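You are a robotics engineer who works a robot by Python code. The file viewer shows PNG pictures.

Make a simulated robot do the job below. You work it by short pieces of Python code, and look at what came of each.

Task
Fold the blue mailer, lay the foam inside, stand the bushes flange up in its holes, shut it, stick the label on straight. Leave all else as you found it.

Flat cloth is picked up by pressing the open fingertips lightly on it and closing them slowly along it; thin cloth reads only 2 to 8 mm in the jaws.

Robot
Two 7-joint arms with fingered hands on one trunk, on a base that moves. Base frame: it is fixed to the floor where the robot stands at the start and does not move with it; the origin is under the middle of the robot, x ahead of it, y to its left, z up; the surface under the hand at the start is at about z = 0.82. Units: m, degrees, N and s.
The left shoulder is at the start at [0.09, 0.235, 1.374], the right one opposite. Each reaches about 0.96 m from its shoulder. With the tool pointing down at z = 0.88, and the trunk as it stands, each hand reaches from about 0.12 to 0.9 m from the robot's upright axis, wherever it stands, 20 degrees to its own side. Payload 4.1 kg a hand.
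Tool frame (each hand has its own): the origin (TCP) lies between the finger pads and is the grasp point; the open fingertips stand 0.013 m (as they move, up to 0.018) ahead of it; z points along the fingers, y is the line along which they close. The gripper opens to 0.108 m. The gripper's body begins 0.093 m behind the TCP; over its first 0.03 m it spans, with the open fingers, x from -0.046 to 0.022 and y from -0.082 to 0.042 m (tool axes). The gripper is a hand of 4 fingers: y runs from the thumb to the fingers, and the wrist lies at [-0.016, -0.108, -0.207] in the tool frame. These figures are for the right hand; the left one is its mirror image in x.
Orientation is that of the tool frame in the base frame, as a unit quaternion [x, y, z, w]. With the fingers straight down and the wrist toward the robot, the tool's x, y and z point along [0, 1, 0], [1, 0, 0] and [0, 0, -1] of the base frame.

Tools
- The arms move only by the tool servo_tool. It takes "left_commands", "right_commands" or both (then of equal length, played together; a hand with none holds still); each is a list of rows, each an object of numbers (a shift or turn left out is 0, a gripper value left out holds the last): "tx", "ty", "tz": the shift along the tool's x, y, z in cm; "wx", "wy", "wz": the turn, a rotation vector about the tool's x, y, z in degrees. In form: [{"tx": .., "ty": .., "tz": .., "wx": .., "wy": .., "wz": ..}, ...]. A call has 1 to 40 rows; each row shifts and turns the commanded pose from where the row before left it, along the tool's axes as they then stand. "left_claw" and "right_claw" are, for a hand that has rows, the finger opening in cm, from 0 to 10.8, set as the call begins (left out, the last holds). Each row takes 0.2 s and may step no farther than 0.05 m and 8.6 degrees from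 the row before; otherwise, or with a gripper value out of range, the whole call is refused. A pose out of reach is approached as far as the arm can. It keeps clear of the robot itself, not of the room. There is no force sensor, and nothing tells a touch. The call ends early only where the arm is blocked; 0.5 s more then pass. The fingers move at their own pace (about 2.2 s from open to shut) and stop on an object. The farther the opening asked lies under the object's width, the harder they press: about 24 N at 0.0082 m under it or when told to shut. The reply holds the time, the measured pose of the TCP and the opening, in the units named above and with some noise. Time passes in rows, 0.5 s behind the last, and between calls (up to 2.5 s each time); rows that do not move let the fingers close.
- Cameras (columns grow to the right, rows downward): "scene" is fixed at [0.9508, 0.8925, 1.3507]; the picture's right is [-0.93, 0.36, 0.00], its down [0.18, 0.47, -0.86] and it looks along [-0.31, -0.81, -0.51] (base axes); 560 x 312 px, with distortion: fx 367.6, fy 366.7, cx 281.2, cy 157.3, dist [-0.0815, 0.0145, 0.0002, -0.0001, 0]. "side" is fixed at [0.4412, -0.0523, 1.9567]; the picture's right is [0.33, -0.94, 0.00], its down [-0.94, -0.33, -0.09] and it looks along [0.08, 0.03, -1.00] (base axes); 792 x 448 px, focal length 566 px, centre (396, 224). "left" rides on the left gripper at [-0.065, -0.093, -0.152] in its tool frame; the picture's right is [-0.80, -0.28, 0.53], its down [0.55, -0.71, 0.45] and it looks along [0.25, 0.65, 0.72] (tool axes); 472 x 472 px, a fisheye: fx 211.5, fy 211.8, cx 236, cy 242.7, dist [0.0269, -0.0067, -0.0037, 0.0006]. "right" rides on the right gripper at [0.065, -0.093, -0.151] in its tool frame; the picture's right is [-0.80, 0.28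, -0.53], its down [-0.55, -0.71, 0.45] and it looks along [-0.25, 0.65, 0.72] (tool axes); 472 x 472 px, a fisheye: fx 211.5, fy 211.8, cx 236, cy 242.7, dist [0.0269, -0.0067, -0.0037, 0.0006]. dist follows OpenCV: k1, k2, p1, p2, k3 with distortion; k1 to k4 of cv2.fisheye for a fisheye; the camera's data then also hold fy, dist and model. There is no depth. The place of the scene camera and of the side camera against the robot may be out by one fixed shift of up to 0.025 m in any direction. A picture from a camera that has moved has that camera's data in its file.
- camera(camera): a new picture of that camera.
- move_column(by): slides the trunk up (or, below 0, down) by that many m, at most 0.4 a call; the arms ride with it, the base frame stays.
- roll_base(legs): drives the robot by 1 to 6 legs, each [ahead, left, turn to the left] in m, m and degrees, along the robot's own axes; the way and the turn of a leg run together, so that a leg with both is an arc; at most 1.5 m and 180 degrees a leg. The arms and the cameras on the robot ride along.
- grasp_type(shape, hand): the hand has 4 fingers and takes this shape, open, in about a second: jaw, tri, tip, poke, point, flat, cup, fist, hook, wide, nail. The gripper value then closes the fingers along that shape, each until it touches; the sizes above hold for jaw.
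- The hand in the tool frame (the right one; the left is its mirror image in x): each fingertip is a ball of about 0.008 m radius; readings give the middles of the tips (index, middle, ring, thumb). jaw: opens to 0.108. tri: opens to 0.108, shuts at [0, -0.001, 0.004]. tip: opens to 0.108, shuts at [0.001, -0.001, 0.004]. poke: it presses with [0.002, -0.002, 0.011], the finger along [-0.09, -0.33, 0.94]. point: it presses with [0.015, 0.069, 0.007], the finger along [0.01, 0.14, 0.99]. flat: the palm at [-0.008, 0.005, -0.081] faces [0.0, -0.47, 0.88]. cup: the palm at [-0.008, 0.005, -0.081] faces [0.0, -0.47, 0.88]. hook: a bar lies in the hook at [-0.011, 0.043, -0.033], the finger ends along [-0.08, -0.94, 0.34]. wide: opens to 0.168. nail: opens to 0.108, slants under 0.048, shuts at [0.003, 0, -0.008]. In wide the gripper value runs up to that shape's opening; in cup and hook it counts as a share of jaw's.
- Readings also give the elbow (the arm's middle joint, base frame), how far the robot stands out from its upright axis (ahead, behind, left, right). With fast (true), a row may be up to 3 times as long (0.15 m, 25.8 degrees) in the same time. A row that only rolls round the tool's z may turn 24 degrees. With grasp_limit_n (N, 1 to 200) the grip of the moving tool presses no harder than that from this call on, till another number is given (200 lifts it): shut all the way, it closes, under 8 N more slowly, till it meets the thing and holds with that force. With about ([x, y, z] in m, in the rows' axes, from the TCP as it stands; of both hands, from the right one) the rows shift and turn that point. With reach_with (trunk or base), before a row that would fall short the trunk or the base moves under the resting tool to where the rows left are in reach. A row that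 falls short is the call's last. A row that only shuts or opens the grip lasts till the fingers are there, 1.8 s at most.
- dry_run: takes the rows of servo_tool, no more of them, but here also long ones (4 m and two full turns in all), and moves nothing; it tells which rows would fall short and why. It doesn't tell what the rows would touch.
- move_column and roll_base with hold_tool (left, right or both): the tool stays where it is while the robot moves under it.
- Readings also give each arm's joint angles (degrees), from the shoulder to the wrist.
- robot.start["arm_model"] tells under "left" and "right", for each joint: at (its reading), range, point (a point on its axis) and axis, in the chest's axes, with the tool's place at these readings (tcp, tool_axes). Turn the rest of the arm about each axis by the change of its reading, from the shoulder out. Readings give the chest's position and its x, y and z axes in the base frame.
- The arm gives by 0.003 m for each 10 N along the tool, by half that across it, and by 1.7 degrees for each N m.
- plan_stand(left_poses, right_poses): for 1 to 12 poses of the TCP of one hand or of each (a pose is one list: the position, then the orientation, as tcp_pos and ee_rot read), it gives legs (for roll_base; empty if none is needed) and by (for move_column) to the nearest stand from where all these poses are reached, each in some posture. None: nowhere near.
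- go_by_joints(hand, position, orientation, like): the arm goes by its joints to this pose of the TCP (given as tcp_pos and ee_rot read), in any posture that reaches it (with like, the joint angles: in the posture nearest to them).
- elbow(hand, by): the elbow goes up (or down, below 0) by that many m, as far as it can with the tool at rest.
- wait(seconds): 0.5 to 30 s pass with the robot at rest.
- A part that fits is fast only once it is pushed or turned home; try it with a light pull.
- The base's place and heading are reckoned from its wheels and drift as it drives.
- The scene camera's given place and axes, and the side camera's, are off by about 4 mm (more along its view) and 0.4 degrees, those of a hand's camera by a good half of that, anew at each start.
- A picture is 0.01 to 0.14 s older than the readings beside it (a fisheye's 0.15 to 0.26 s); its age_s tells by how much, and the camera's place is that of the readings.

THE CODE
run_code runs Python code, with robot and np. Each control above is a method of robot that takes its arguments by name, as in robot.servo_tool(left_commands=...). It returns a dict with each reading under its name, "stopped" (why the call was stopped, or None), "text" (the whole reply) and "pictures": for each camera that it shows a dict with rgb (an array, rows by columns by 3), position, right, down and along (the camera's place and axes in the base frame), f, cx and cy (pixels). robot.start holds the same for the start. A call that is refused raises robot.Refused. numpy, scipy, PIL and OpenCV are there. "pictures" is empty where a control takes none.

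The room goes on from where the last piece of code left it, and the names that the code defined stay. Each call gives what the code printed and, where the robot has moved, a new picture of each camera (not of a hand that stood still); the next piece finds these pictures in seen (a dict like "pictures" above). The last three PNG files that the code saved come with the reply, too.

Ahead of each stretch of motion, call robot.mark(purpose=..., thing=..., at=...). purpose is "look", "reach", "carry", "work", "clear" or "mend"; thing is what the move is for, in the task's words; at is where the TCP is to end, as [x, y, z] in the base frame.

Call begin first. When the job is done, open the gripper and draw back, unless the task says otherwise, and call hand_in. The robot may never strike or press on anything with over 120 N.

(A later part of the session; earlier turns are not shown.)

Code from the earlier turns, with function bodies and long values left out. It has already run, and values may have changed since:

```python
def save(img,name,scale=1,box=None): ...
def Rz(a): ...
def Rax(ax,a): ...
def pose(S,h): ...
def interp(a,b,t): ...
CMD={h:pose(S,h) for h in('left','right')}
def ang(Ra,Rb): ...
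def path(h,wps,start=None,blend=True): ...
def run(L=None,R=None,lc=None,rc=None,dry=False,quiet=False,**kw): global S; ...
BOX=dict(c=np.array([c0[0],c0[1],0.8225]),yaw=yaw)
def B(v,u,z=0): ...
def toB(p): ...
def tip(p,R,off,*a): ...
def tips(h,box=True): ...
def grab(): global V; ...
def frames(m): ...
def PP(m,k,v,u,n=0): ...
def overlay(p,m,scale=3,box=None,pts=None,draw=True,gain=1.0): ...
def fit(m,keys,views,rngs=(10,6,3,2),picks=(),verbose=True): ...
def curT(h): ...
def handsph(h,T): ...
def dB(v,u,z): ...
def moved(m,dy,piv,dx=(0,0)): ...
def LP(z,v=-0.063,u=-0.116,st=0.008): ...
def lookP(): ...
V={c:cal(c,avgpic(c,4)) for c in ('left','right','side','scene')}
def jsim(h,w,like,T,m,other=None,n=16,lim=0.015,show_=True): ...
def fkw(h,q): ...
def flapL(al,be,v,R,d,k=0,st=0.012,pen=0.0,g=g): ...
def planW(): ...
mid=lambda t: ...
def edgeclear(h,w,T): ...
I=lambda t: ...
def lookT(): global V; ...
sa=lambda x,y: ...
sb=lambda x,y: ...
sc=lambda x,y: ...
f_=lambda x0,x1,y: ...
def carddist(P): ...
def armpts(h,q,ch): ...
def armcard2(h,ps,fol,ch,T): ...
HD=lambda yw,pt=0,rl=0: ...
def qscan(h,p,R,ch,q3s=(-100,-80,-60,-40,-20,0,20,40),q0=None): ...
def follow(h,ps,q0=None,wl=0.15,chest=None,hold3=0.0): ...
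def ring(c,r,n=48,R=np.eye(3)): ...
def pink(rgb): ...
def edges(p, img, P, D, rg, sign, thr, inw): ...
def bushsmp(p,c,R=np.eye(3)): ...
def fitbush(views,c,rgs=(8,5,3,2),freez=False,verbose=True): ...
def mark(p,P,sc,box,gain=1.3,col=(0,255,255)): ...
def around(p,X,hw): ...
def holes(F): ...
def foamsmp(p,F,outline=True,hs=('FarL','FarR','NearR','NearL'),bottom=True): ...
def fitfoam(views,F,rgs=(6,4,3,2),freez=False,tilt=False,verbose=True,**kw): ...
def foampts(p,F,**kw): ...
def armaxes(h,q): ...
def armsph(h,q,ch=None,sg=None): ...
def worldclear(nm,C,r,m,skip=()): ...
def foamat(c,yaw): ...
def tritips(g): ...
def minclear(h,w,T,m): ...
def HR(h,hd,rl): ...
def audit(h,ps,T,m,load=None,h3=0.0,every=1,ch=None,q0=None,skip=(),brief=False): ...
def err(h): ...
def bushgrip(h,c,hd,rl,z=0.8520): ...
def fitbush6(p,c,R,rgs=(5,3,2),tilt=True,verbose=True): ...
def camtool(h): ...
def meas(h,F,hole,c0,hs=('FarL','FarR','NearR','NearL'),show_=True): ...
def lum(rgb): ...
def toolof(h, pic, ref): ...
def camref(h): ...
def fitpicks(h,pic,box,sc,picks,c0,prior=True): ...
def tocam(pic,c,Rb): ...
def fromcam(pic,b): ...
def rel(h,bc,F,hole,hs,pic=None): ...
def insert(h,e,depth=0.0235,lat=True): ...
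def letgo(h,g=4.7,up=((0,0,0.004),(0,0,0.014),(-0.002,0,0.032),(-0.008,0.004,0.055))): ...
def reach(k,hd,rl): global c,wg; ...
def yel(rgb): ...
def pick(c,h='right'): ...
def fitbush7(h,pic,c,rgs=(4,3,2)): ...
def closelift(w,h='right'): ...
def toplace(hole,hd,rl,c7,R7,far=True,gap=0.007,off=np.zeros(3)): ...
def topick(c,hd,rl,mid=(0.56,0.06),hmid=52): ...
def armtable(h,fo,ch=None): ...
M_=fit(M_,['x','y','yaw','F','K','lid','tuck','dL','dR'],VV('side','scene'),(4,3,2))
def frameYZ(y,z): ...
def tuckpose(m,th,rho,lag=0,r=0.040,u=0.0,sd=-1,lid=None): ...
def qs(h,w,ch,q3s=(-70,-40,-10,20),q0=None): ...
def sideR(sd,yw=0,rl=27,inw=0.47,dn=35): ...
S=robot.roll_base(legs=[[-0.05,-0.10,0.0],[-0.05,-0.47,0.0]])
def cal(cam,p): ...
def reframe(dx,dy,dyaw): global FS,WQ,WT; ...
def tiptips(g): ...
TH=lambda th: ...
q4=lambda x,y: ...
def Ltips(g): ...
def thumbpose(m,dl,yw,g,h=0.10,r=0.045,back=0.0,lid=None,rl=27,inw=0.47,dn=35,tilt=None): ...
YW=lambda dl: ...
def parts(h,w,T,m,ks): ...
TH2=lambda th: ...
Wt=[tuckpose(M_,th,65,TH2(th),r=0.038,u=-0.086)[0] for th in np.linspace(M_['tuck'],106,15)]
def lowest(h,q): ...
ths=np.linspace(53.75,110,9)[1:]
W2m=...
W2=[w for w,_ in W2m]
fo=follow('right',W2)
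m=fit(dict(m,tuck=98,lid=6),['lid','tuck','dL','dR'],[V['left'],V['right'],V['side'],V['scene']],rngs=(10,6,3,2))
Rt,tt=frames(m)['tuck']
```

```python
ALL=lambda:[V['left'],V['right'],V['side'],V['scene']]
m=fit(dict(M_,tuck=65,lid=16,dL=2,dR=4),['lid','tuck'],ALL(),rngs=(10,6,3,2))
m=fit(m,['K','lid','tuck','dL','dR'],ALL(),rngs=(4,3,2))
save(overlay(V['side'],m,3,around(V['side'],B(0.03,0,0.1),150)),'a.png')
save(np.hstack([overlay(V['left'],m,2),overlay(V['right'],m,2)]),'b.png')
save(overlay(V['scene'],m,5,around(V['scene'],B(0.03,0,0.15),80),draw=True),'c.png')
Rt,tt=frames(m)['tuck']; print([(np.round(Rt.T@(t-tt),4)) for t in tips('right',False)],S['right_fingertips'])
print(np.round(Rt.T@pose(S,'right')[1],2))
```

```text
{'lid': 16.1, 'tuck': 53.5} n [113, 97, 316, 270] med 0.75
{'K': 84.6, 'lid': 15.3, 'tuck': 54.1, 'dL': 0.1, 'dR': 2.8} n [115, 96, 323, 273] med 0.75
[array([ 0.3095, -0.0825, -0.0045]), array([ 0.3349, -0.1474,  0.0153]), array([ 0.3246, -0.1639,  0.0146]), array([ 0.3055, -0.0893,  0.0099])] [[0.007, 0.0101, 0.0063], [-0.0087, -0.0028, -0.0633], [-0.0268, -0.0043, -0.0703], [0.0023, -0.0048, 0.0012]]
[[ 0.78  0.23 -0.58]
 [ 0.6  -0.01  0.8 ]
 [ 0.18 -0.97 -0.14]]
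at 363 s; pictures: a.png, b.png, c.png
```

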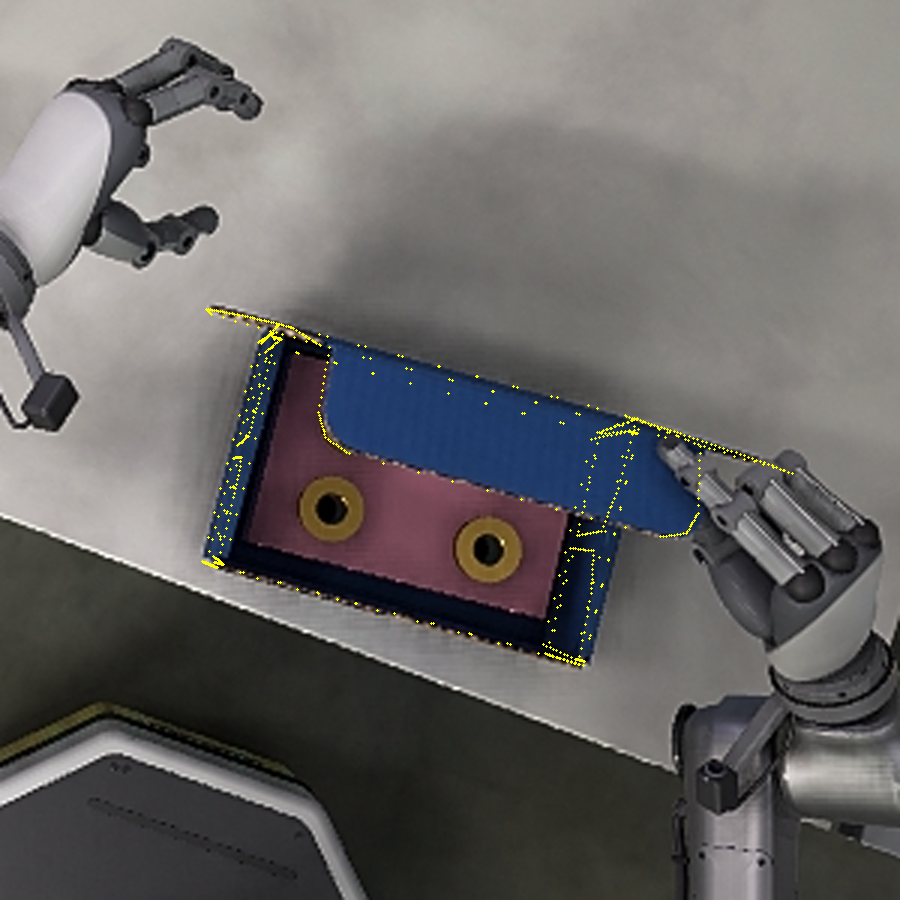

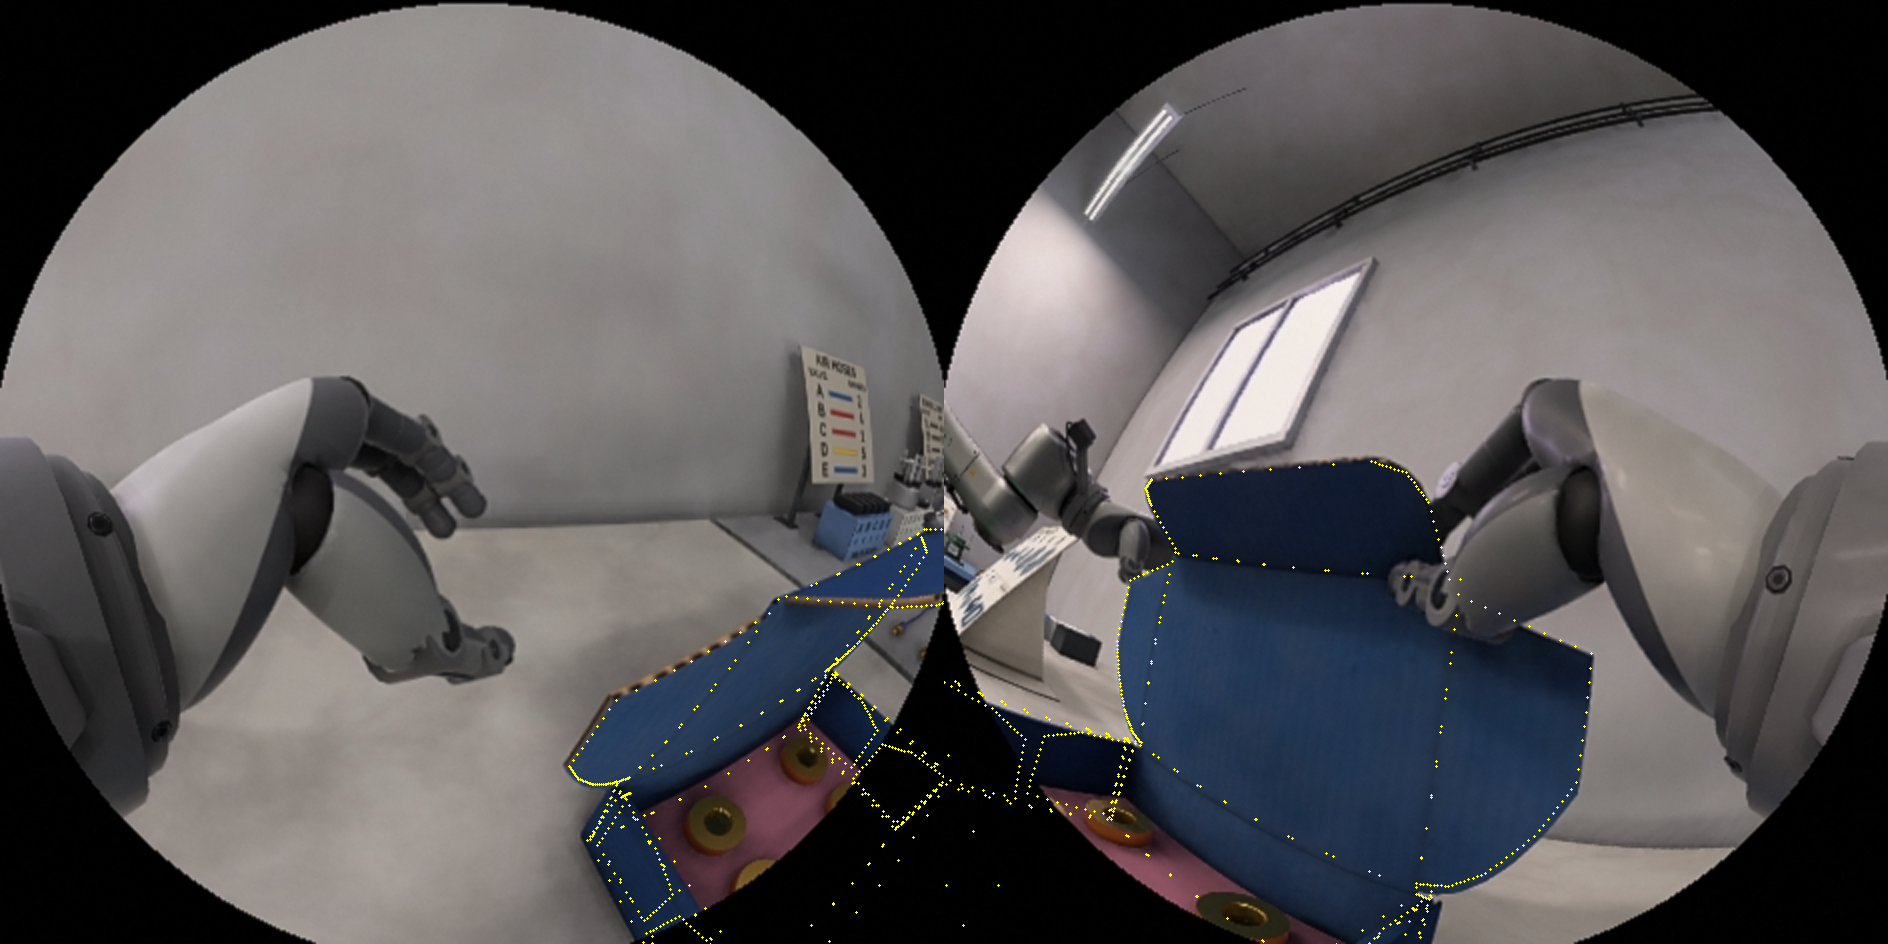

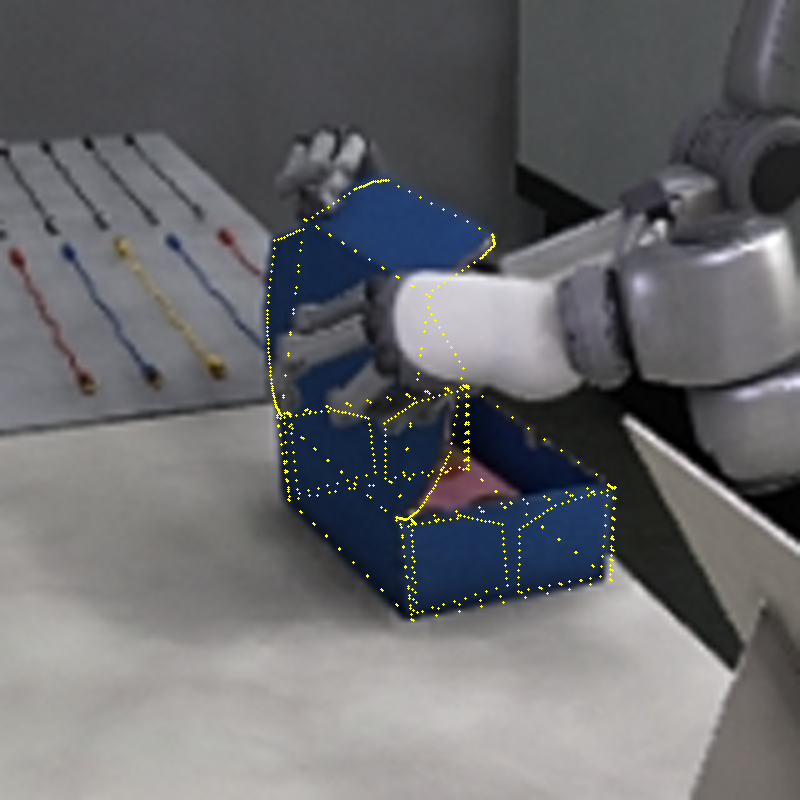

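```python
mT=dict(m)
w1=tuckpose(dict(M_,lid=6),8,60,-25,r=0.044,u=-0.086)[0]
p,R=pose(S,'right')
PR=path('right',[(p+dB(0.004,0,0.006),interp(CMD['right'],w1,0.15)[1],0.02,7.5),(w1[0],w1[1],0.015,7.5)])
fo=follow('right',PR); print(len(PR),fo[-1])
robot.mark(purpose='mend',thing='blue mailer (tuck flap of the lid)',at=np.round(w1[0],3).tolist())
run(R=PR,rc=1.6)
grab()
m=fit(dict(M_,tuck=10,lid=6),['lid','tuck'],ALL(),rngs=(10,6,3,2))
m=fit(m,['K','lid','tuck','dL','dR'],ALL(),rngs=(4,3,2))
save(overlay(V['side'],m,3,around(V['side'],B(0.03,0,0.1),150)),'a.png')
save(np.hstack([overlay(V['left'],m,2),overlay(V['right'],m,2)]),'b.png')
Rt,tt=frames(m)['tuck']; print([(np.round(Rt.T@(t-tt),4)) for t in tips('right',False)],S['right_fingertips'])
```

```text
6 ([17, 34, -37, 93, -36, 12, 120], 9, 0.0)
right tcp [ 0.5919 -0.3927  1.0857] err mm [-1.1 -0.5 -1. ] deg 0.3 gap 0.0157 q [17, 35, -38, 94, -35, 11, 119] elbow [ 0.17 -0.76  1.08]
{'lid': 3.7, 'tuck': 28.6} n [106, 93, 329, 278] med 0.75
{'K': 84.1, 'lid': 3.6, 'tuck': 28.5, 'dL': 1.6, 'dR': 6.6} n [109, 96, 329, 278] med 0.75
[array([ 0.3421, -0.0852, -0.0225]), array([ 3.593e-01, -1.387e-01, -3.000e-04]), array([ 0.3478, -0.1552,  0.0011]), array([ 0.338 , -0.0867,  0.0105])] [[0.0006, 0.0156, 0.0045], [-0.0087, -0.0044, -0.0517], [-0.0267, -0.0073, -0.0604], [-0.0001, -0.0176, 0.0033]]
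at 366 s; pictures: scene, right, side, a.png, b.png
```

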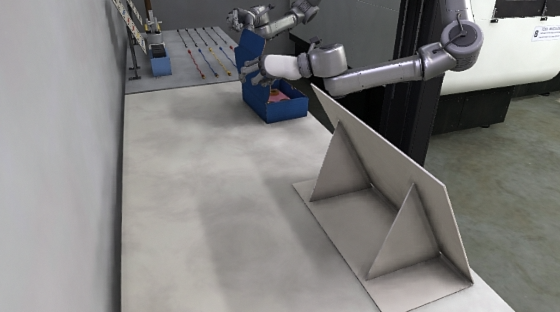

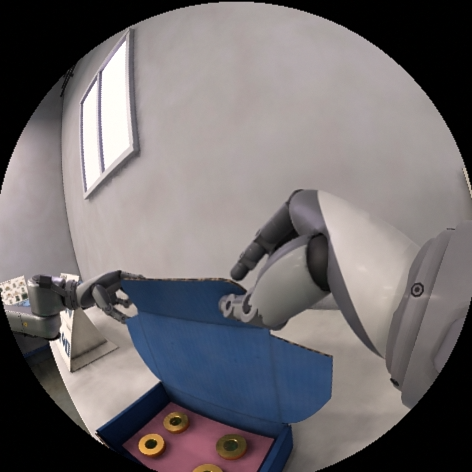

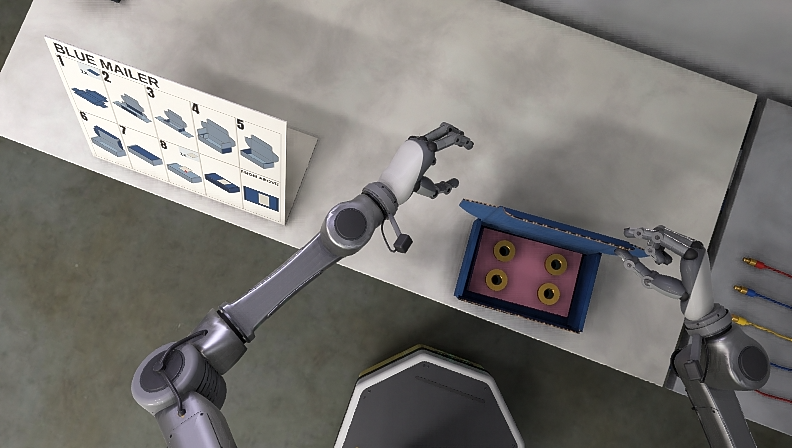

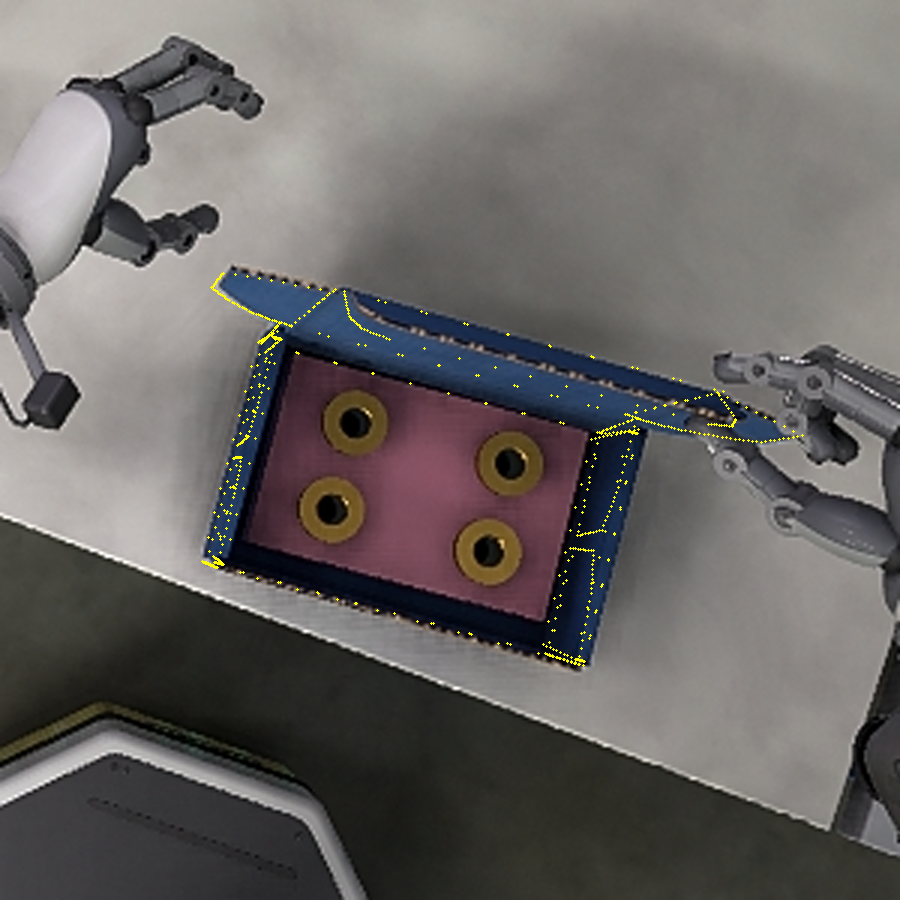

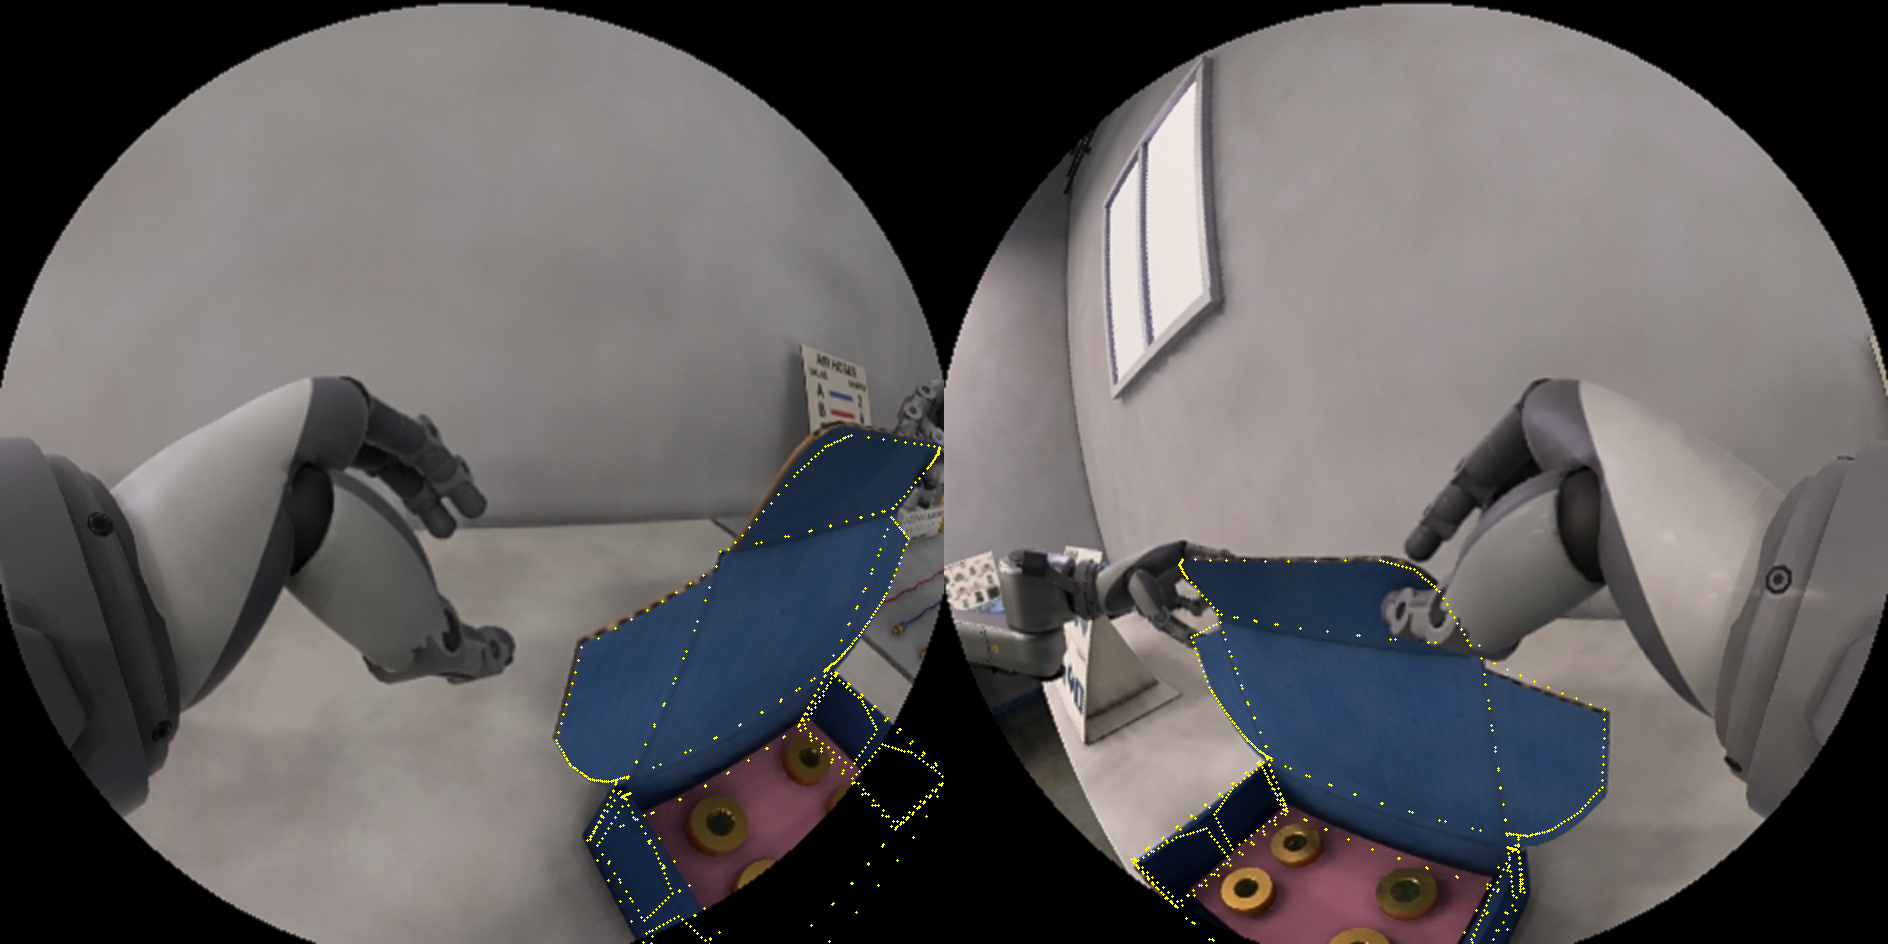

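```python
ths=np.array([27,33,39,45,52,59,66,74,82,90,97,104,110.]); phs=np.array([37,44,51,58,65,71,75,77,78,78,78,78,78.])
mm0=dict(M_,lid=5.5)
W3m=[tuckpose(mm0,th,60-7*i/12,th-ph,r=0.044,u=-0.086) for i,(th,ph) in enumerate(zip(ths,phs))]
W3=[w for w,_ in W3m]
print(np.round(W3[0][0]-CMD['right'][0],4),ang(W3[0][1],CMD['right'][1]))
fo=follow('right',W3); print([o[0] for o in fo[::3]],max(o[1] for o in fo),lowest('right',fo[-1][0]))
robot.mark(purpose='work',thing='blue mailer (tuck flap of the lid)',at=np.round(W3[-1][0],3).tolist())
run(R=[CMD['right']],rc=0,grasp_limit_n=24)
print(S['right_fingertips'])
Wa=path('right',[(W3[0][0],W3[0][1],0.01)])+W3[1:]
run(R=Wa)
grab()
m=fit(dict(M_,tuck=98,lid=6),['lid','tuck'],ALL(),rngs=(14,10,6,3,2))
save(overlay(V['side'],m,3,around(V['side'],B(0.03,0,0.1),150)),'a.png')
save(np.hstack([overlay(V['left'],m,2),overlay(V['right'],m,2)]),'b.png')
Rt,tt=frames(m)['tuck']; print([(np.round(Rt.T@(t-tt),4)) for t in tips('right',False)],S['right_fingertips'])
```

```text
[-0.0123 -0.0008 -0.0043] 3.5000000000000115
[[14, 32, -35, 94, -36, 14, 114], [7, 17, -22, 87, -35, 33, 86], [7, 10, -17, 79, -32, 50, 65], [6, 9, -17, 75, -30, 54, 59], [6, 8, -17, 73, -29, 54, 55]] 10 ('wr', array([ 0.41 , -0.522,  0.897]), 28)
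right tcp [ 0.5916 -0.3926  1.0856] err mm [-1.4 -0.4 -1.1] deg 0.3 gap 0.0007 q [17, 35, -38, 95, -35, 11, 119] elbow [ 0.18 -0.76  1.09]
[[0.002, 0.0026, 0.0046], [-0.0094, -0.0039, -0.0609], [-0.0272, -0.0059, -0.0703], [0.0013, -0.0105, 0.0026]]
right tcp [ 0.5565 -0.3944  1.0321] err mm [-1.4 -0.1  4.7] deg 0.8 gap 0.0 q [6, 8, -16, 74, -30, 55, 56] elbow [ 0.11 -0.6   1.01]
{'lid': 4.2, 'tuck': 107.1} n [112, 75, 316, 268] med 0.99
[array([ 0.3451, -0.0849, -0.0062]), array([ 0.3738, -0.1452, -0.015 ]), array([ 0.3652, -0.1626, -0.0089]), array([ 0.3496, -0.0859,  0.0059])] [[0.0031, 0.0023, 0.0025], [-0.0091, -0.0027, -0.0635], [-0.0278, -0.004, -0.0713], [0.0013, -0.0105, 0.0026]]
at 371 s; pictures: scene, right, side, a.png, b.png
```

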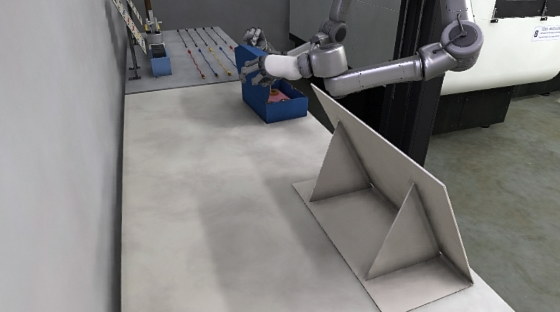

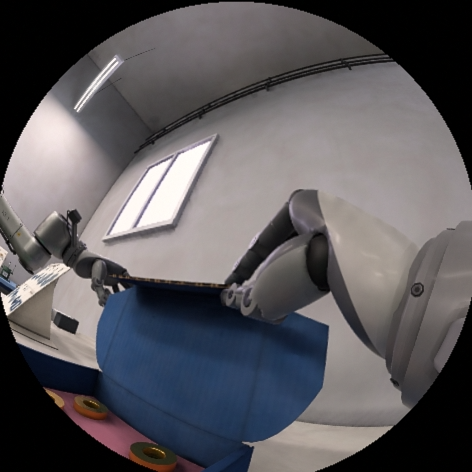

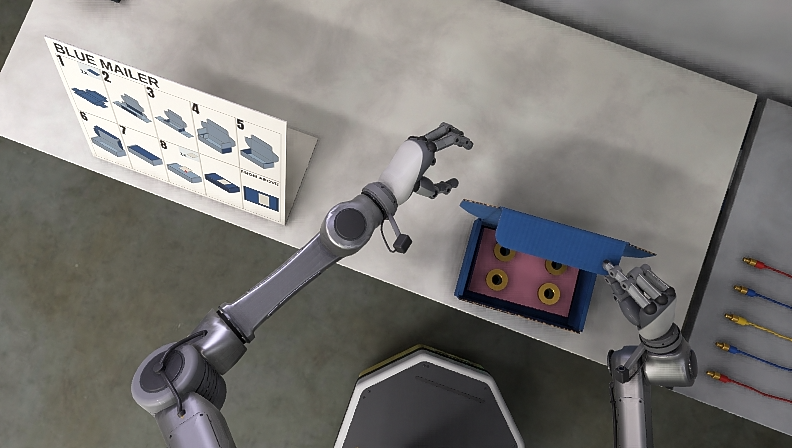

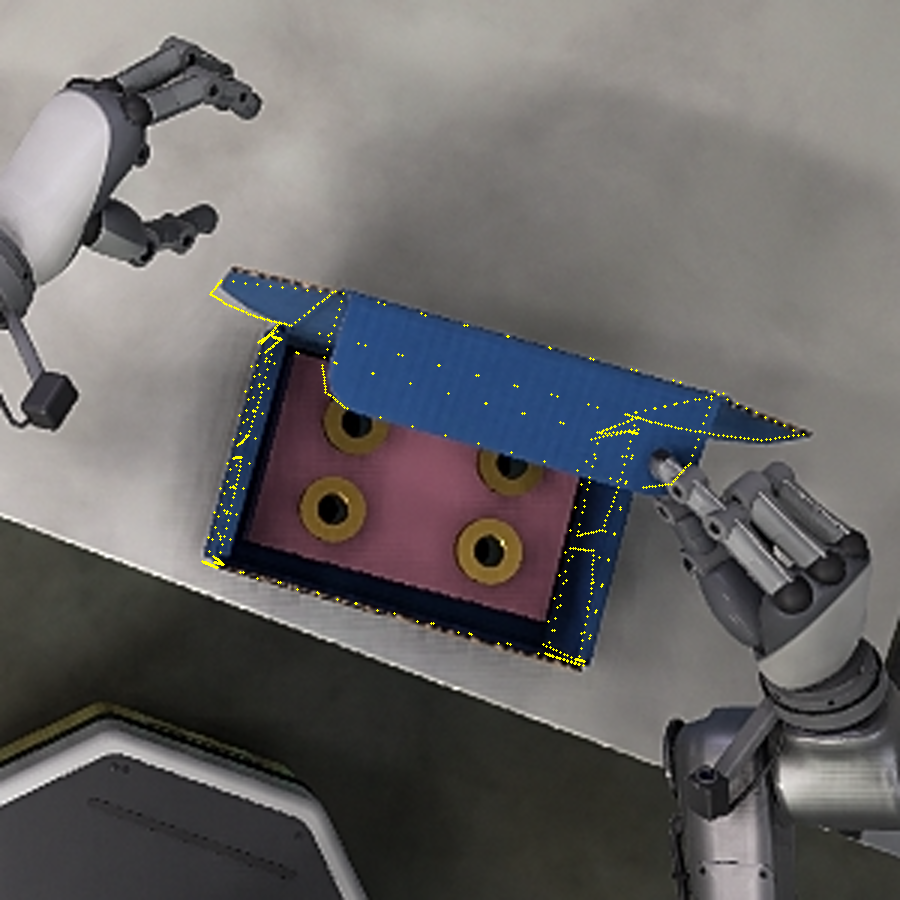

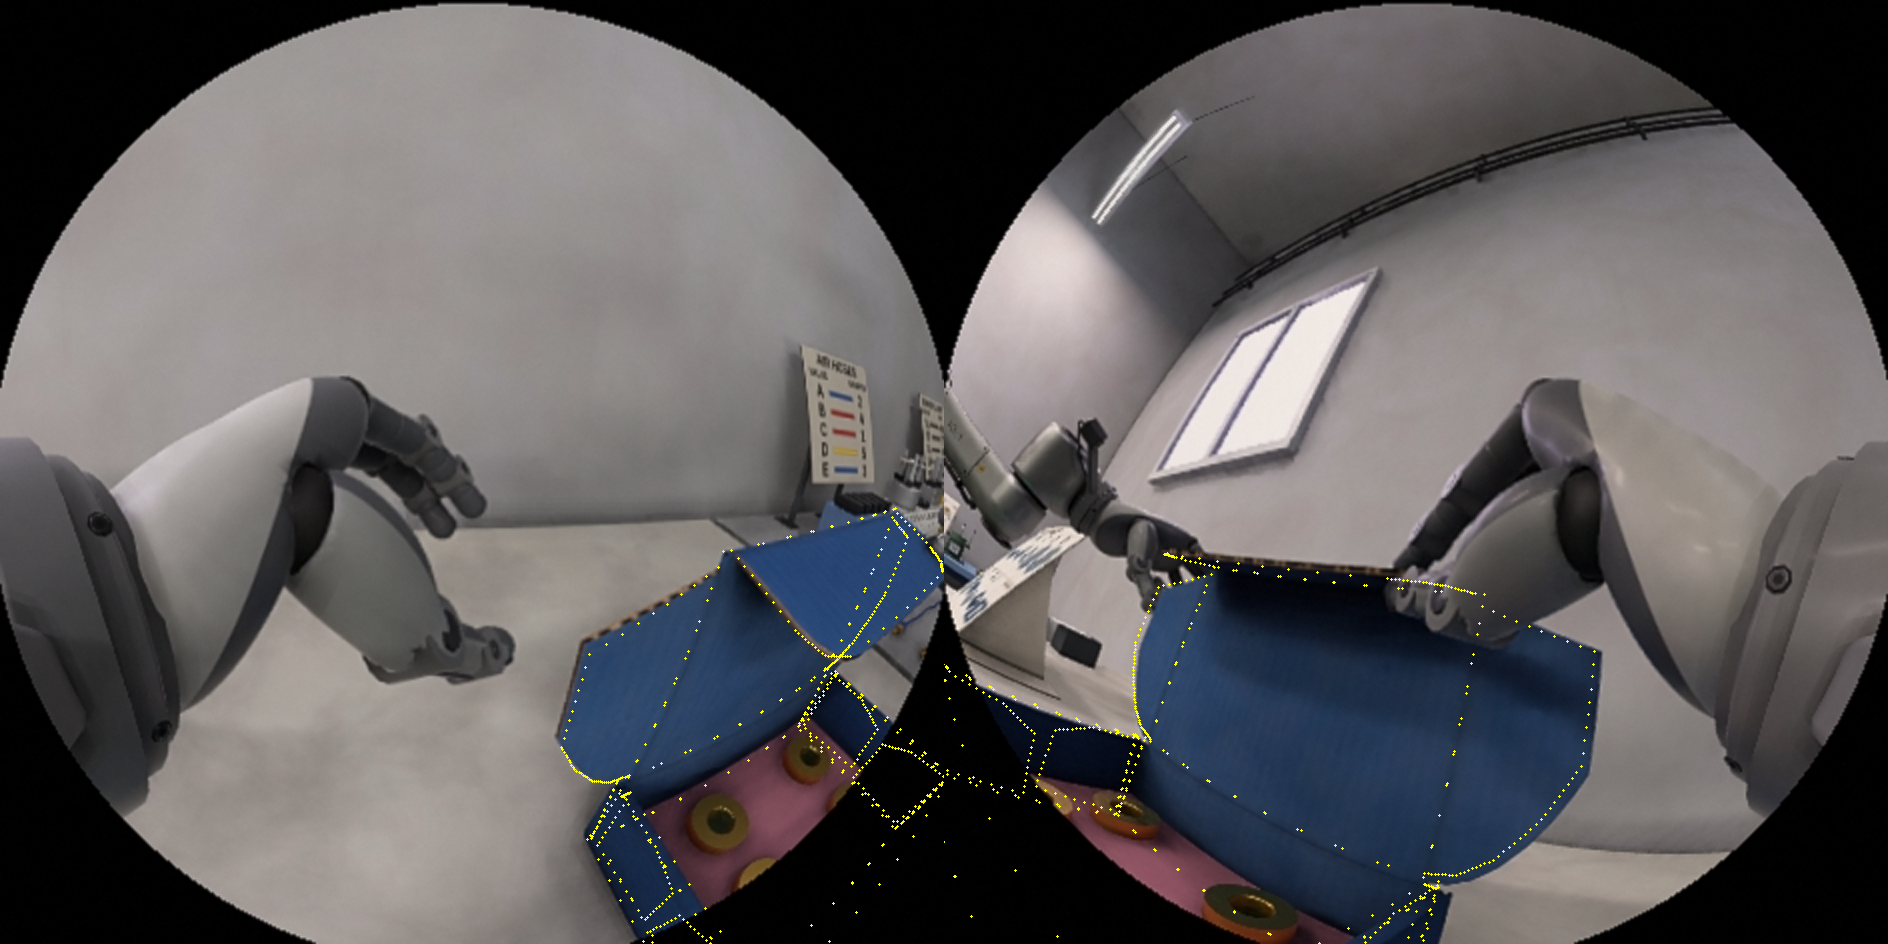

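```python
mt=fit(dict(m),['x','y','yaw','K','lid','tuck','dL','dR'],ALL(),rngs=(4,3,2))
mt2=fit(dict(m),['x','y','yaw','lid','tuck','dL','dR'],[V['left'],V['right']],rngs=(4,3,2))
def flapR(ph,dn,tilt=0):
    y=np.array([np.cos(np.radians(ph)),-np.sin(np.radians(ph)),0]); z=np.array([np.sin(np.radians(ph)),np.cos(np.radians(ph)),0])*np.cos(np.radians(dn))+np.array([0,0,-np.sin(np.radians(dn))])
    return Rax(dB(0,-1,0),tilt)@Rz(BOX['yaw'])@frameYZ(y,z)
def flappose(m,dR,ph,dn,h=0.10,r=0.042,lid=None,tilt=0,off=-0.003):
    m=dict(m); m['dR']=dR
    if lid is not None: m['lid']=lid
    return tip(PP(m,'dR',0.147+h,-0.11-r,0),flapR(ph,dn,tilt),np.array([0.001,off,0.003])),m
mA=dict(M_,tuck=68,lid=5)
for dn,phe,tl in ((15,75,0),(25,75,0.3),(15,65,0),(25,60,0.3)):
    print('dn',dn,'phe',phe,'tl',tl)
    seq=[flappose(mA,d,min(d+22,phe),dn) for d in (4,25,50,72,95)]+[flappose(mA,95,phe,dn,lid=l,tilt=(l-6)*tl) for l in (20,35,48)]
    fo=follow('right',path('right',[seq[0][0]]))
    fo=follow('right',[w for w,_ in seq],q0=fo[-1][0])
    for (w,mm),o in zip(seq,fo):
        print(round(mm['dR']),round(mm['lid']),np.round(toB(w[0]),3),o,lowest('right',o[0])[2],parts('right',w,tiptips(0.002),mm,['lid','tuck','tR','F']),worldclear(*armsph('right',o[0]),mm))
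```

```text
{'x': 0.5126, 'y': -0.3084, 'yaw': 3.0, 'K': 83.9, 'lid': 5.3, 'tuck': 106.3, 'dL': 4.0, 'dR': 4.7} n [118, 80, 319, 264] med 0.54
{'x': 0.5133, 'y': -0.3066, 'yaw': 2.5, 'lid': 6.4, 'tuck': 106.2, 'dL': 4.5, 'dR': 1.6} n [117, 76] med 0.67
dn 15 phe 75 tl 0
4 5 [ 0.084 -0.156  0.169] ([8, 30, -35, 95, -4, -8, 114], 1, 0.0) 119 lid:thbT 31 | tuck:thbT 57 | tR:thbT 95 | F:thb 155 oR:wr 117
25 5 [ 0.067 -0.152  0.169] ([-4, 4, -20, 99, -27, -19, 111], 25, 0.1) 128 lid:thbT 31 | tuck:thbT 57 | tR:thbT 94 | F:flange 117 oR:wr 88
50 5 [ 0.051 -0.141  0.169] ([-6, -4, -24, 93, -77, -38, 157], 51, 0.2) 107 lid:thbT 31 | tuck:thbT 55 | tR:palm 86 | F:palm 87 F:wr 77
72 5 [ 0.043 -0.127  0.17 ] ([-6, -5, -26, 92, -81, -43, 160], 5, 0.0) 108 lid:thbT 33 | tuck:thbT 53 | tR:palm 82 | F:palm 83 F:wr 80
95 5 [ 0.041 -0.11   0.17 ] ([-6, -5, -29, 91, -82, -46, 161], 2, 0.0) 110 lid:idxT 29 | tuck:idxT 52 | tR:palm 79 | F:palm 81 F:wr 85
95 20 [ 0.016 -0.11   0.156] ([-9, -3, -31, 92, -84, -47, 165], 4, 0.0) 115 lid:idxT 30 | tuck:thb 45 | tR:palm 67 | F:palm 68 F:wr 104
95 35 [-0.004 -0.11   0.136] ([-12, -3, -30, 91, -88, -45, 169], 5, 0.9) 117 lid:idxT 30 | tuck:thb 29 | tR:rngT 49 | F:rngT 53 F:wr 119
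95 48 [-0.017 -0.11   0.115] ([-14, -4, -29, 90, -90, -43, 169], 2, 7.5) 121 lid:idxT 31 | tuck:thb 14 | tR:rngT 29 | F:rngT 31 tuck:wr 115
dn 25 phe 75 tl 0.3
4 5 [ 0.084 -0.156  0.17 ] ([11, 34, -39, 101, -1, -21, 111], 0, 0.0) 153 lid:thbT 31 | tuck:thbT 57 | tR:thbT 95 | F:thb 161 oR:wr 133
25 5 [ 0.067 -0.152  0.17 ] ([0, 13, -28, 104, -27, -35, 115], 26, 0.1) 154 lid:thbT 31 | tuck:thbT 57 | tR:thbT 94 | F:palm 134 oR:wr 109
50 5 [ 0.051 -0.141  0.17 ] ([-3, -2, -29, 98, -61, -51, 138], 34, 0.1) 142 lid:thbT 31 | tuck:thbT 50 | tR:thbT 92 | F:palm 108 F:wr 98
72 5 [ 0.043 -0.127  0.17 ] ([-3, -4, -31, 97, -65, -55, 141], 4, 0.0) 146 lid:thbT 33 | tuck:thbT 50 | tR:thbT 91 | F:palm 104 F:wr 102
95 5 [ 0.041 -0.11   0.17 ] ([-3, -4, -33, 96, -67, -57, 143], 2, 0.0) 144 lid:idxT 29 | tuck:thbT 50 | tR:idxT 91 | F:palm 100 F:wr 102
95 20 [ 0.016 -0.11   0.156] ([-6, -1, -35, 95, -74, -55, 154], 11, 0.0) 130 lid:idxT 30 | tuck:thb 40 | tR:rngT 75 | F:palm 78 F:wr 106
95 35 [-0.004 -0.11   0.136] ([-8, 3, -38, 91, -82, -54, 168], 14, 0.1) 119 lid:idxT 30 | tuck:thb 29 | tR:rngT 51 | F:rngT 55 F:wr 122
95 48 [-0.017 -0.11   0.115] ([-13, -2, -32, 90, -90, -46, 169], 8, 15.1) 123 lid:idxT 30 | tuck:thb 18 | tR:rngT 28 | F:rngT 30 tuck:wr 119
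dn 15 phe 65 tl 0
4 5 [ 0.084 -0.156  0.169] ([8, 30, -35, 95, -4, -8, 114], 1, 0.0) 119 lid:thbT 31 | tuck:thbT 57 | tR:thbT 95 | F:thb 155 oR:wr 117
25 5 [ 0.067 -0.152  0.169] ([-4, 4, -20, 99, -27, -19, 111], 25, 0.1) 128 lid:thbT 31 | tuck:thbT 57 | tR:thbT 94 | F:flange 117 oR:wr 88
50 5 [ 0.051 -0.141  0.169] ([-10, -14, -12, 95, -71, -19, 139], 45, 0.4) 113 lid:thbT 32 | tuck:thbT 55 | tR:palm 90 | F:palm 91 F:wr 81
72 5 [ 0.044 -0.127  0.17 ] ([-11, -12, -16, 95, -75, -22, 145], 6, 0.1) 115 lid:idxT 32 | tuck:thbT 53 | tR:palm 87 | F:palm 88 F:wr 88
95 5 [ 0.042 -0.11   0.17 ] ([-10, -11, -19, 94, -78, -25, 149], 4, 0.0) 115 lid:idxT 27 | tuck:idxT 51 | tR:palm 83 | F:palm 84 F:wr 87
95 20 [ 0.017 -0.11   0.156] ([-13, -7, -22, 95, -82, -26, 156], 7, 0.1) 117 lid:idxT 28 | tuck:thbT 46 | tR:rngT 70 | F:palm 72 F:wr 106
95 35 [-0.003 -0.11   0.136] ([-15, -3, -25, 94, -87, -28, 165], 9, 0.1) 121 lid:idxT 28 | tuck:thb 31 | tR:rngT 52 | F:rngT 58 F:wr 126
95 48 [-0.016 -0.11   0.115] ([-16, -2, -25, 92, -90, -29, 169], 4, 3.9) 121 lid:idxT 29 | tuck:thb 18 | tR:rngT 34 | F:rngT 38 tuck:wr 123
dn 25 phe 60 tl 0.3
4 5 [ 0.084 -0.156  0.17 ] ([11, 34, -39, 101, -1, -21, 111], 0, 0.0) 153 lid:thbT 31 | tuck:thbT 57 | tR:thbT 95 | F:thb 161 oR:wr 133
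25 5 [ 0.067 -0.152  0.17 ] ([0, 13, -28, 104, -27, -35, 115], 26, 0.1) 154 lid:thbT 31 | tuck:thbT 57 | tR:thbT 94 | F:palm 134 oR:wr 109
50 5 [ 0.052 -0.141  0.17 ] ([-4, 1, -26, 102, -47, -40, 123], 20, 0.1) 151 lid:thbT 32 | tuck:thbT 54 | tR:thbT 92 | F:palm 116 F:wr 107
72 5 [ 0.044 -0.127  0.17 ] ([-5, 0, -28, 103, -49, -41, 125], 2, 0.0) 159 lid:idxT 31 | tuck:thbT 53 | tR:thbT 91 | F:palm 111 F:wr 116
95 5 [ 0.042 -0.111  0.17 ] ([-5, -1, -29, 102, -52, -42, 126], 2, 0.0) 157 lid:idxT 26 | tuck:idxT 50 | tR:idxT 91 | F:palm 107 F:wr 115
95 20 [ 0.017 -0.111  0.156] ([-10, -1, -28, 99, -64, -33, 138], 13, 0.1) 133 lid:idxT 27 | tuck:thbT 43 | tR:idxT 77 | F:palm 86 F:wr 112
95 35 [-0.003 -0.11   0.136] ([-12, 4, -30, 95, -82, -31, 161], 23, 0.2) 119 lid:idxT 27 | tuck:thb 33 | tR:rngT 58 | F:rngT 65 F:wr 125
95 48 [-0.016 -0.11   0.116] ([-14, 5, -29, 93, -90, -30, 169], 8, 11.0) 120 lid:idxT 28 | tuck:thb 23 | tR:idxT 38 | F:thb 41 tuck:wr 130
at 371 s; pictures: none, as the robot has not moved
```

```python
M_.update(x=0.5128,y=-0.3078,yaw=2.9,K=84,lid=5,tuck=68,dL=3.5,dR=4); BOX['c'][:2]=[M_['x'],M_['y']]; BOX['yaw']=M_['yaw']
def flapR(sd,ph,dn,tilt=0):
    c,s=np.cos(np.radians(ph)),np.sin(np.radians(ph))
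    y=np.array([c,sd*s,0]); z=np.array([s,-sd*c,0])*np.cos(np.radians(dn))+np.array([0,0,-np.sin(np.radians(dn))])
    return Rax(dB(0,-1,0),tilt)@Rz(BOX['yaw'])@frameYZ(y,z)
def flappose(m,sd,d,ph,dn,h=0.102,r=0.042,lid=None,tilt=0,off=-0.003):
    m=dict(m); m['dR']=m['dL']=d
    if lid is not None: m['lid']=lid
    return tip(PP(m,'dR' if sd<0 else 'dL',0.147+h,sd*(0.11+r),0),flapR(sd,ph,dn,tilt),np.array([-sd*0.001,off,0.003])),m
HN={1:'left',-1:'right'}; TT={1:tritips,-1:tiptips}
def armdist(qL,qR,wL,wR,gL=0.003,gR=0.003):
    a=armsph('left',qL); b=armsph('right',qR); c=handsph('left',tritips(gL)); d=handsph('right',tiptips(gR))
    CL=np.vstack([a[1],c[1]@wL[1].T+wL[0]]); CR_=np.vstack([b[1],d[1]@wR[1].T+wR[0]]); rl=np.r_[a[2],c[2]]; rr=np.r_[b[2],d[2]]
    D=np.linalg.norm(CL[:,None]-CR_[None],axis=2)-rl[:,None]-rr[None]; i,j=np.unravel_index(D.argmin(),D.shape); return (a[0]+c[0])[i],(b[0]+d[0])[j],round(D.min()*1e3)
dn,phe=20,60
PH=lambda d: min(d+22,phe)
SQ={};FO={}
for sd in (1,-1):
    h=HN[sd]
    SQ[sd]=[flappose(M_,sd,d,PH(d),dn) for d in (4,11,18,25,32,38,50,72,95)]+[flappose(M_,sd,95,phe,dn,lid=l,tilt=(l-6)*0.15) for l in (20,35,44,52)]
    fo=follow(h,path(h,[SQ[sd][0][0]])); print(h,[o[0] for o in fo[::3]],max(o[1] for o in fo))
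    FO[sd]=follow(h,[w for w,_ in SQ[sd]],q0=fo[-1][0])
    for (w,mm),o in zip(SQ[sd],FO[sd]):
        print(round(mm['dR']),round(mm['lid']),np.round(toB(w[0]),3),o,lowest(h,o[0])[2],parts(h,w,TT[sd](0.002),mm,['lid','tuck','tR' if sd<0 else 'tL','F']),worldclear(*armsph(h,o[0]),mm))
print([armdist(a[0],b[0],c[0],d[0]) for a,b,c,d in zip(FO[1],FO[-1],SQ[1],SQ[-1])][4:])
```

```text
left [[15, 46, -40, 90, -40, -5, 138], [7, 39, -36, 97, -29, -13, 138]] 5
4 5 [0.084 0.156 0.171] ([4, 36, -34, 100, -24, -15, 136], 2, 0.0) 185 lid:thbT 31 | tuck:idxT 54 | tL:midT 92 | F:thb 159 dL:wr 172
11 5 [0.078 0.156 0.171] ([0, 29, -31, 102, -28, -22, 133], 7, 0.0) 180 lid:thbT 31 | tuck:idxT 54 | tL:midT 91 | F:thb 151 oL:wr 165
18 5 [0.073 0.154 0.171] ([-3, 22, -27, 104, -33, -27, 132], 7, 0.0) 187 lid:thbT 31 | tuck:idxT 54 | tL:midT 91 | F:palm 139 oL:wr 160
25 5 [0.068 0.152 0.171] ([-5, 14, -25, 104, -41, -31, 131], 8, 0.0) 189 lid:thbT 31 | tuck:idxT 54 | tL:midT 90 | F:palm 127 oL:wr 147
32 5 [0.063 0.15  0.172] ([-7, 6, -22, 103, -49, -34, 133], 9, 0.0) 190 lid:thbT 31 | tuck:idxT 54 | tL:midT 90 | F:palm 117 oL:wr 139
38 5 [0.059 0.147 0.172] ([-8, 1, -21, 102, -58, -37, 137], 9, 0.0) 193 lid:thbT 31 | tuck:idxT 54 | tL:midT 89 | F:palm 109 oL:wr 137
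50 5 [0.052 0.141 0.172] ([-9, 0, -22, 102, -59, -37, 137], 1, 0.0) 192 lid:thbT 33 | tuck:idxT 51 | tL:midT 87 | F:palm 107 oL:wr 137
72 5 [0.044 0.127 0.172] ([-10, -1, -23, 103, -61, -37, 138], 2, 0.0) 199 lid:idxT 28 | tuck:idxT 46 | tL:midT 84 | F:palm 103 oL:wr 144
95 5 [0.043 0.111 0.172] ([-10, -2, -24, 102, -64, -38, 139], 2, 0.0) 198 lid:idxT 24 | tuck:idxT 41 | tL:midT 83 | F:palm 99 oL:wr 144
95 20 [0.017 0.111 0.158] ([-14, -1, -25, 100, -73, -35, 150], 11, 0.1) 186 lid:idxT 23 | tuck:idxT 42 | tL:midT 69 | F:palm 83 oL:wr 141
95 35 [-0.003  0.111  0.138] ([-16, 3, -27, 97, -84, -35, 165], 15, 0.1) 174 lid:idxT 22 | tuck:thb 31 | tL:midT 49 | F:rngT 60 tuck:wr 135
95 44 [-0.013  0.111  0.124] ([-17, 2, -25, 96, -90, -32, 169], 6, 4.3) 170 lid:idxT 22 | tuck:thb 23 | tL:midT 35 | F:rngT 44 tuck:wr 123
95 52 [-0.02   0.111  0.11 ] ([-18, 2, -25, 95, -90, -32, 169], 1, 12.1) 168 lid:idxT 22 | tuck:thb 16 | tL:midT 21 | F:rngT 30 tuck:wr 120
right [[5, 8, -16, 75, -29, 49, 61], [2, 10, -19, 83, -27, 31, 77], [3, 17, -25, 90, -22, 10, 95], [7, 28, -33, 97, -9, -10, 109]] 7
4 5 [ 0.084 -0.156  0.171] ([9, 31, -36, 99, -2, -16, 112], 1, 0.0) 141 lid:thbT 31 | tuck:thbT 56 | tR:thbT 97 | F:thb 159 oR:wr 125
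11 5 [ 0.078 -0.156  0.171] ([4, 23, -30, 101, -10, -21, 111], 8, 0.0) 143 lid:thbT 31 | tuck:thbT 56 | tR:thbT 97 | F:thb 152 oR:wr 115
18 5 [ 0.073 -0.154  0.171] ([0, 15, -26, 102, -18, -25, 111], 8, 0.0) 143 lid:thbT 31 | tuck:thbT 56 | tR:thbT 96 | F:palm 139 oR:wr 106
25 5 [ 0.068 -0.152  0.171] ([-3, 6, -23, 102, -27, -27, 111], 9, 0.0) 145 lid:thbT 31 | tuck:thbT 56 | tR:thbT 96 | F:palm 127 oR:wr 101
32 5 [ 0.063 -0.15   0.172] ([-5, -2, -19, 101, -38, -28, 113], 11, 0.0) 145 lid:thbT 31 | tuck:thbT 55 | tR:thbT 95 | F:palm 117 oR:wr 98
38 5 [ 0.059 -0.147  0.172] ([-7, -9, -17, 99, -50, -28, 119], 12, 0.1) 140 lid:thbT 31 | tuck:thbT 54 | tR:thbT 95 | F:palm 109 F:wr 95
50 5 [ 0.052 -0.141  0.172] ([-8, -8, -19, 100, -52, -29, 122], 3, 0.0) 143 lid:thbT 32 | tuck:thbT 54 | tR:thbT 94 | F:palm 107 F:wr 102
72 5 [ 0.044 -0.127  0.172] ([-9, -8, -21, 100, -55, -29, 125], 3, 0.0) 144 lid:idxT 31 | tuck:thbT 52 | tR:thbT 93 | F:palm 103 F:wr 106
95 5 [ 0.043 -0.111  0.172] ([-9, -8, -23, 99, -59, -31, 129], 4, 0.0) 142 lid:idxT 26 | tuck:idxT 49 | tR:rngT 92 | F:palm 99 F:wr 106
95 20 [ 0.017 -0.111  0.158] ([-13, -7, -22, 98, -70, -25, 140], 11, 0.1) 129 lid:idxT 27 | tuck:thbT 43 | tR:rngT 77 | F:palm 83 F:wr 111
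95 35 [-0.003 -0.111  0.138] ([-15, -1, -25, 95, -85, -25, 161], 21, 0.2) 121 lid:idxT 27 | tuck:thb 31 | tR:rngT 58 | F:rngT 64 F:wr 129
95 44 [-0.013 -0.111  0.124] ([-15, 2, -26, 93, -90, -27, 169], 8, 2.8) 119 lid:idxT 28 | tuck:thb 23 | tR:rngT 44 | F:rngT 49 tuck:wr 134
95 52 [-0.02  -0.111  0.11 ] ([-15, 2, -27, 93, -90, -27, 169], 1, 10.5) 121 lid:idxT 28 | tuck:thb 16 | tR:idxT 32 | F:rngT 37 tuck:wr 123
[('wrist', 'wr', 196), ('wrist', 'wr', 144), ('wrist', 'wr', 134), ('wrist', 'wr', 111), ('wrist', 'wr', 85), ('wrist', 'wr', 103), ('wrist', 'wrist', 118), ('wrist', 'wrist', 118), ('wrist', 'wrist', 118)]
at 371 s; pictures: none, as the robot has not moved
```

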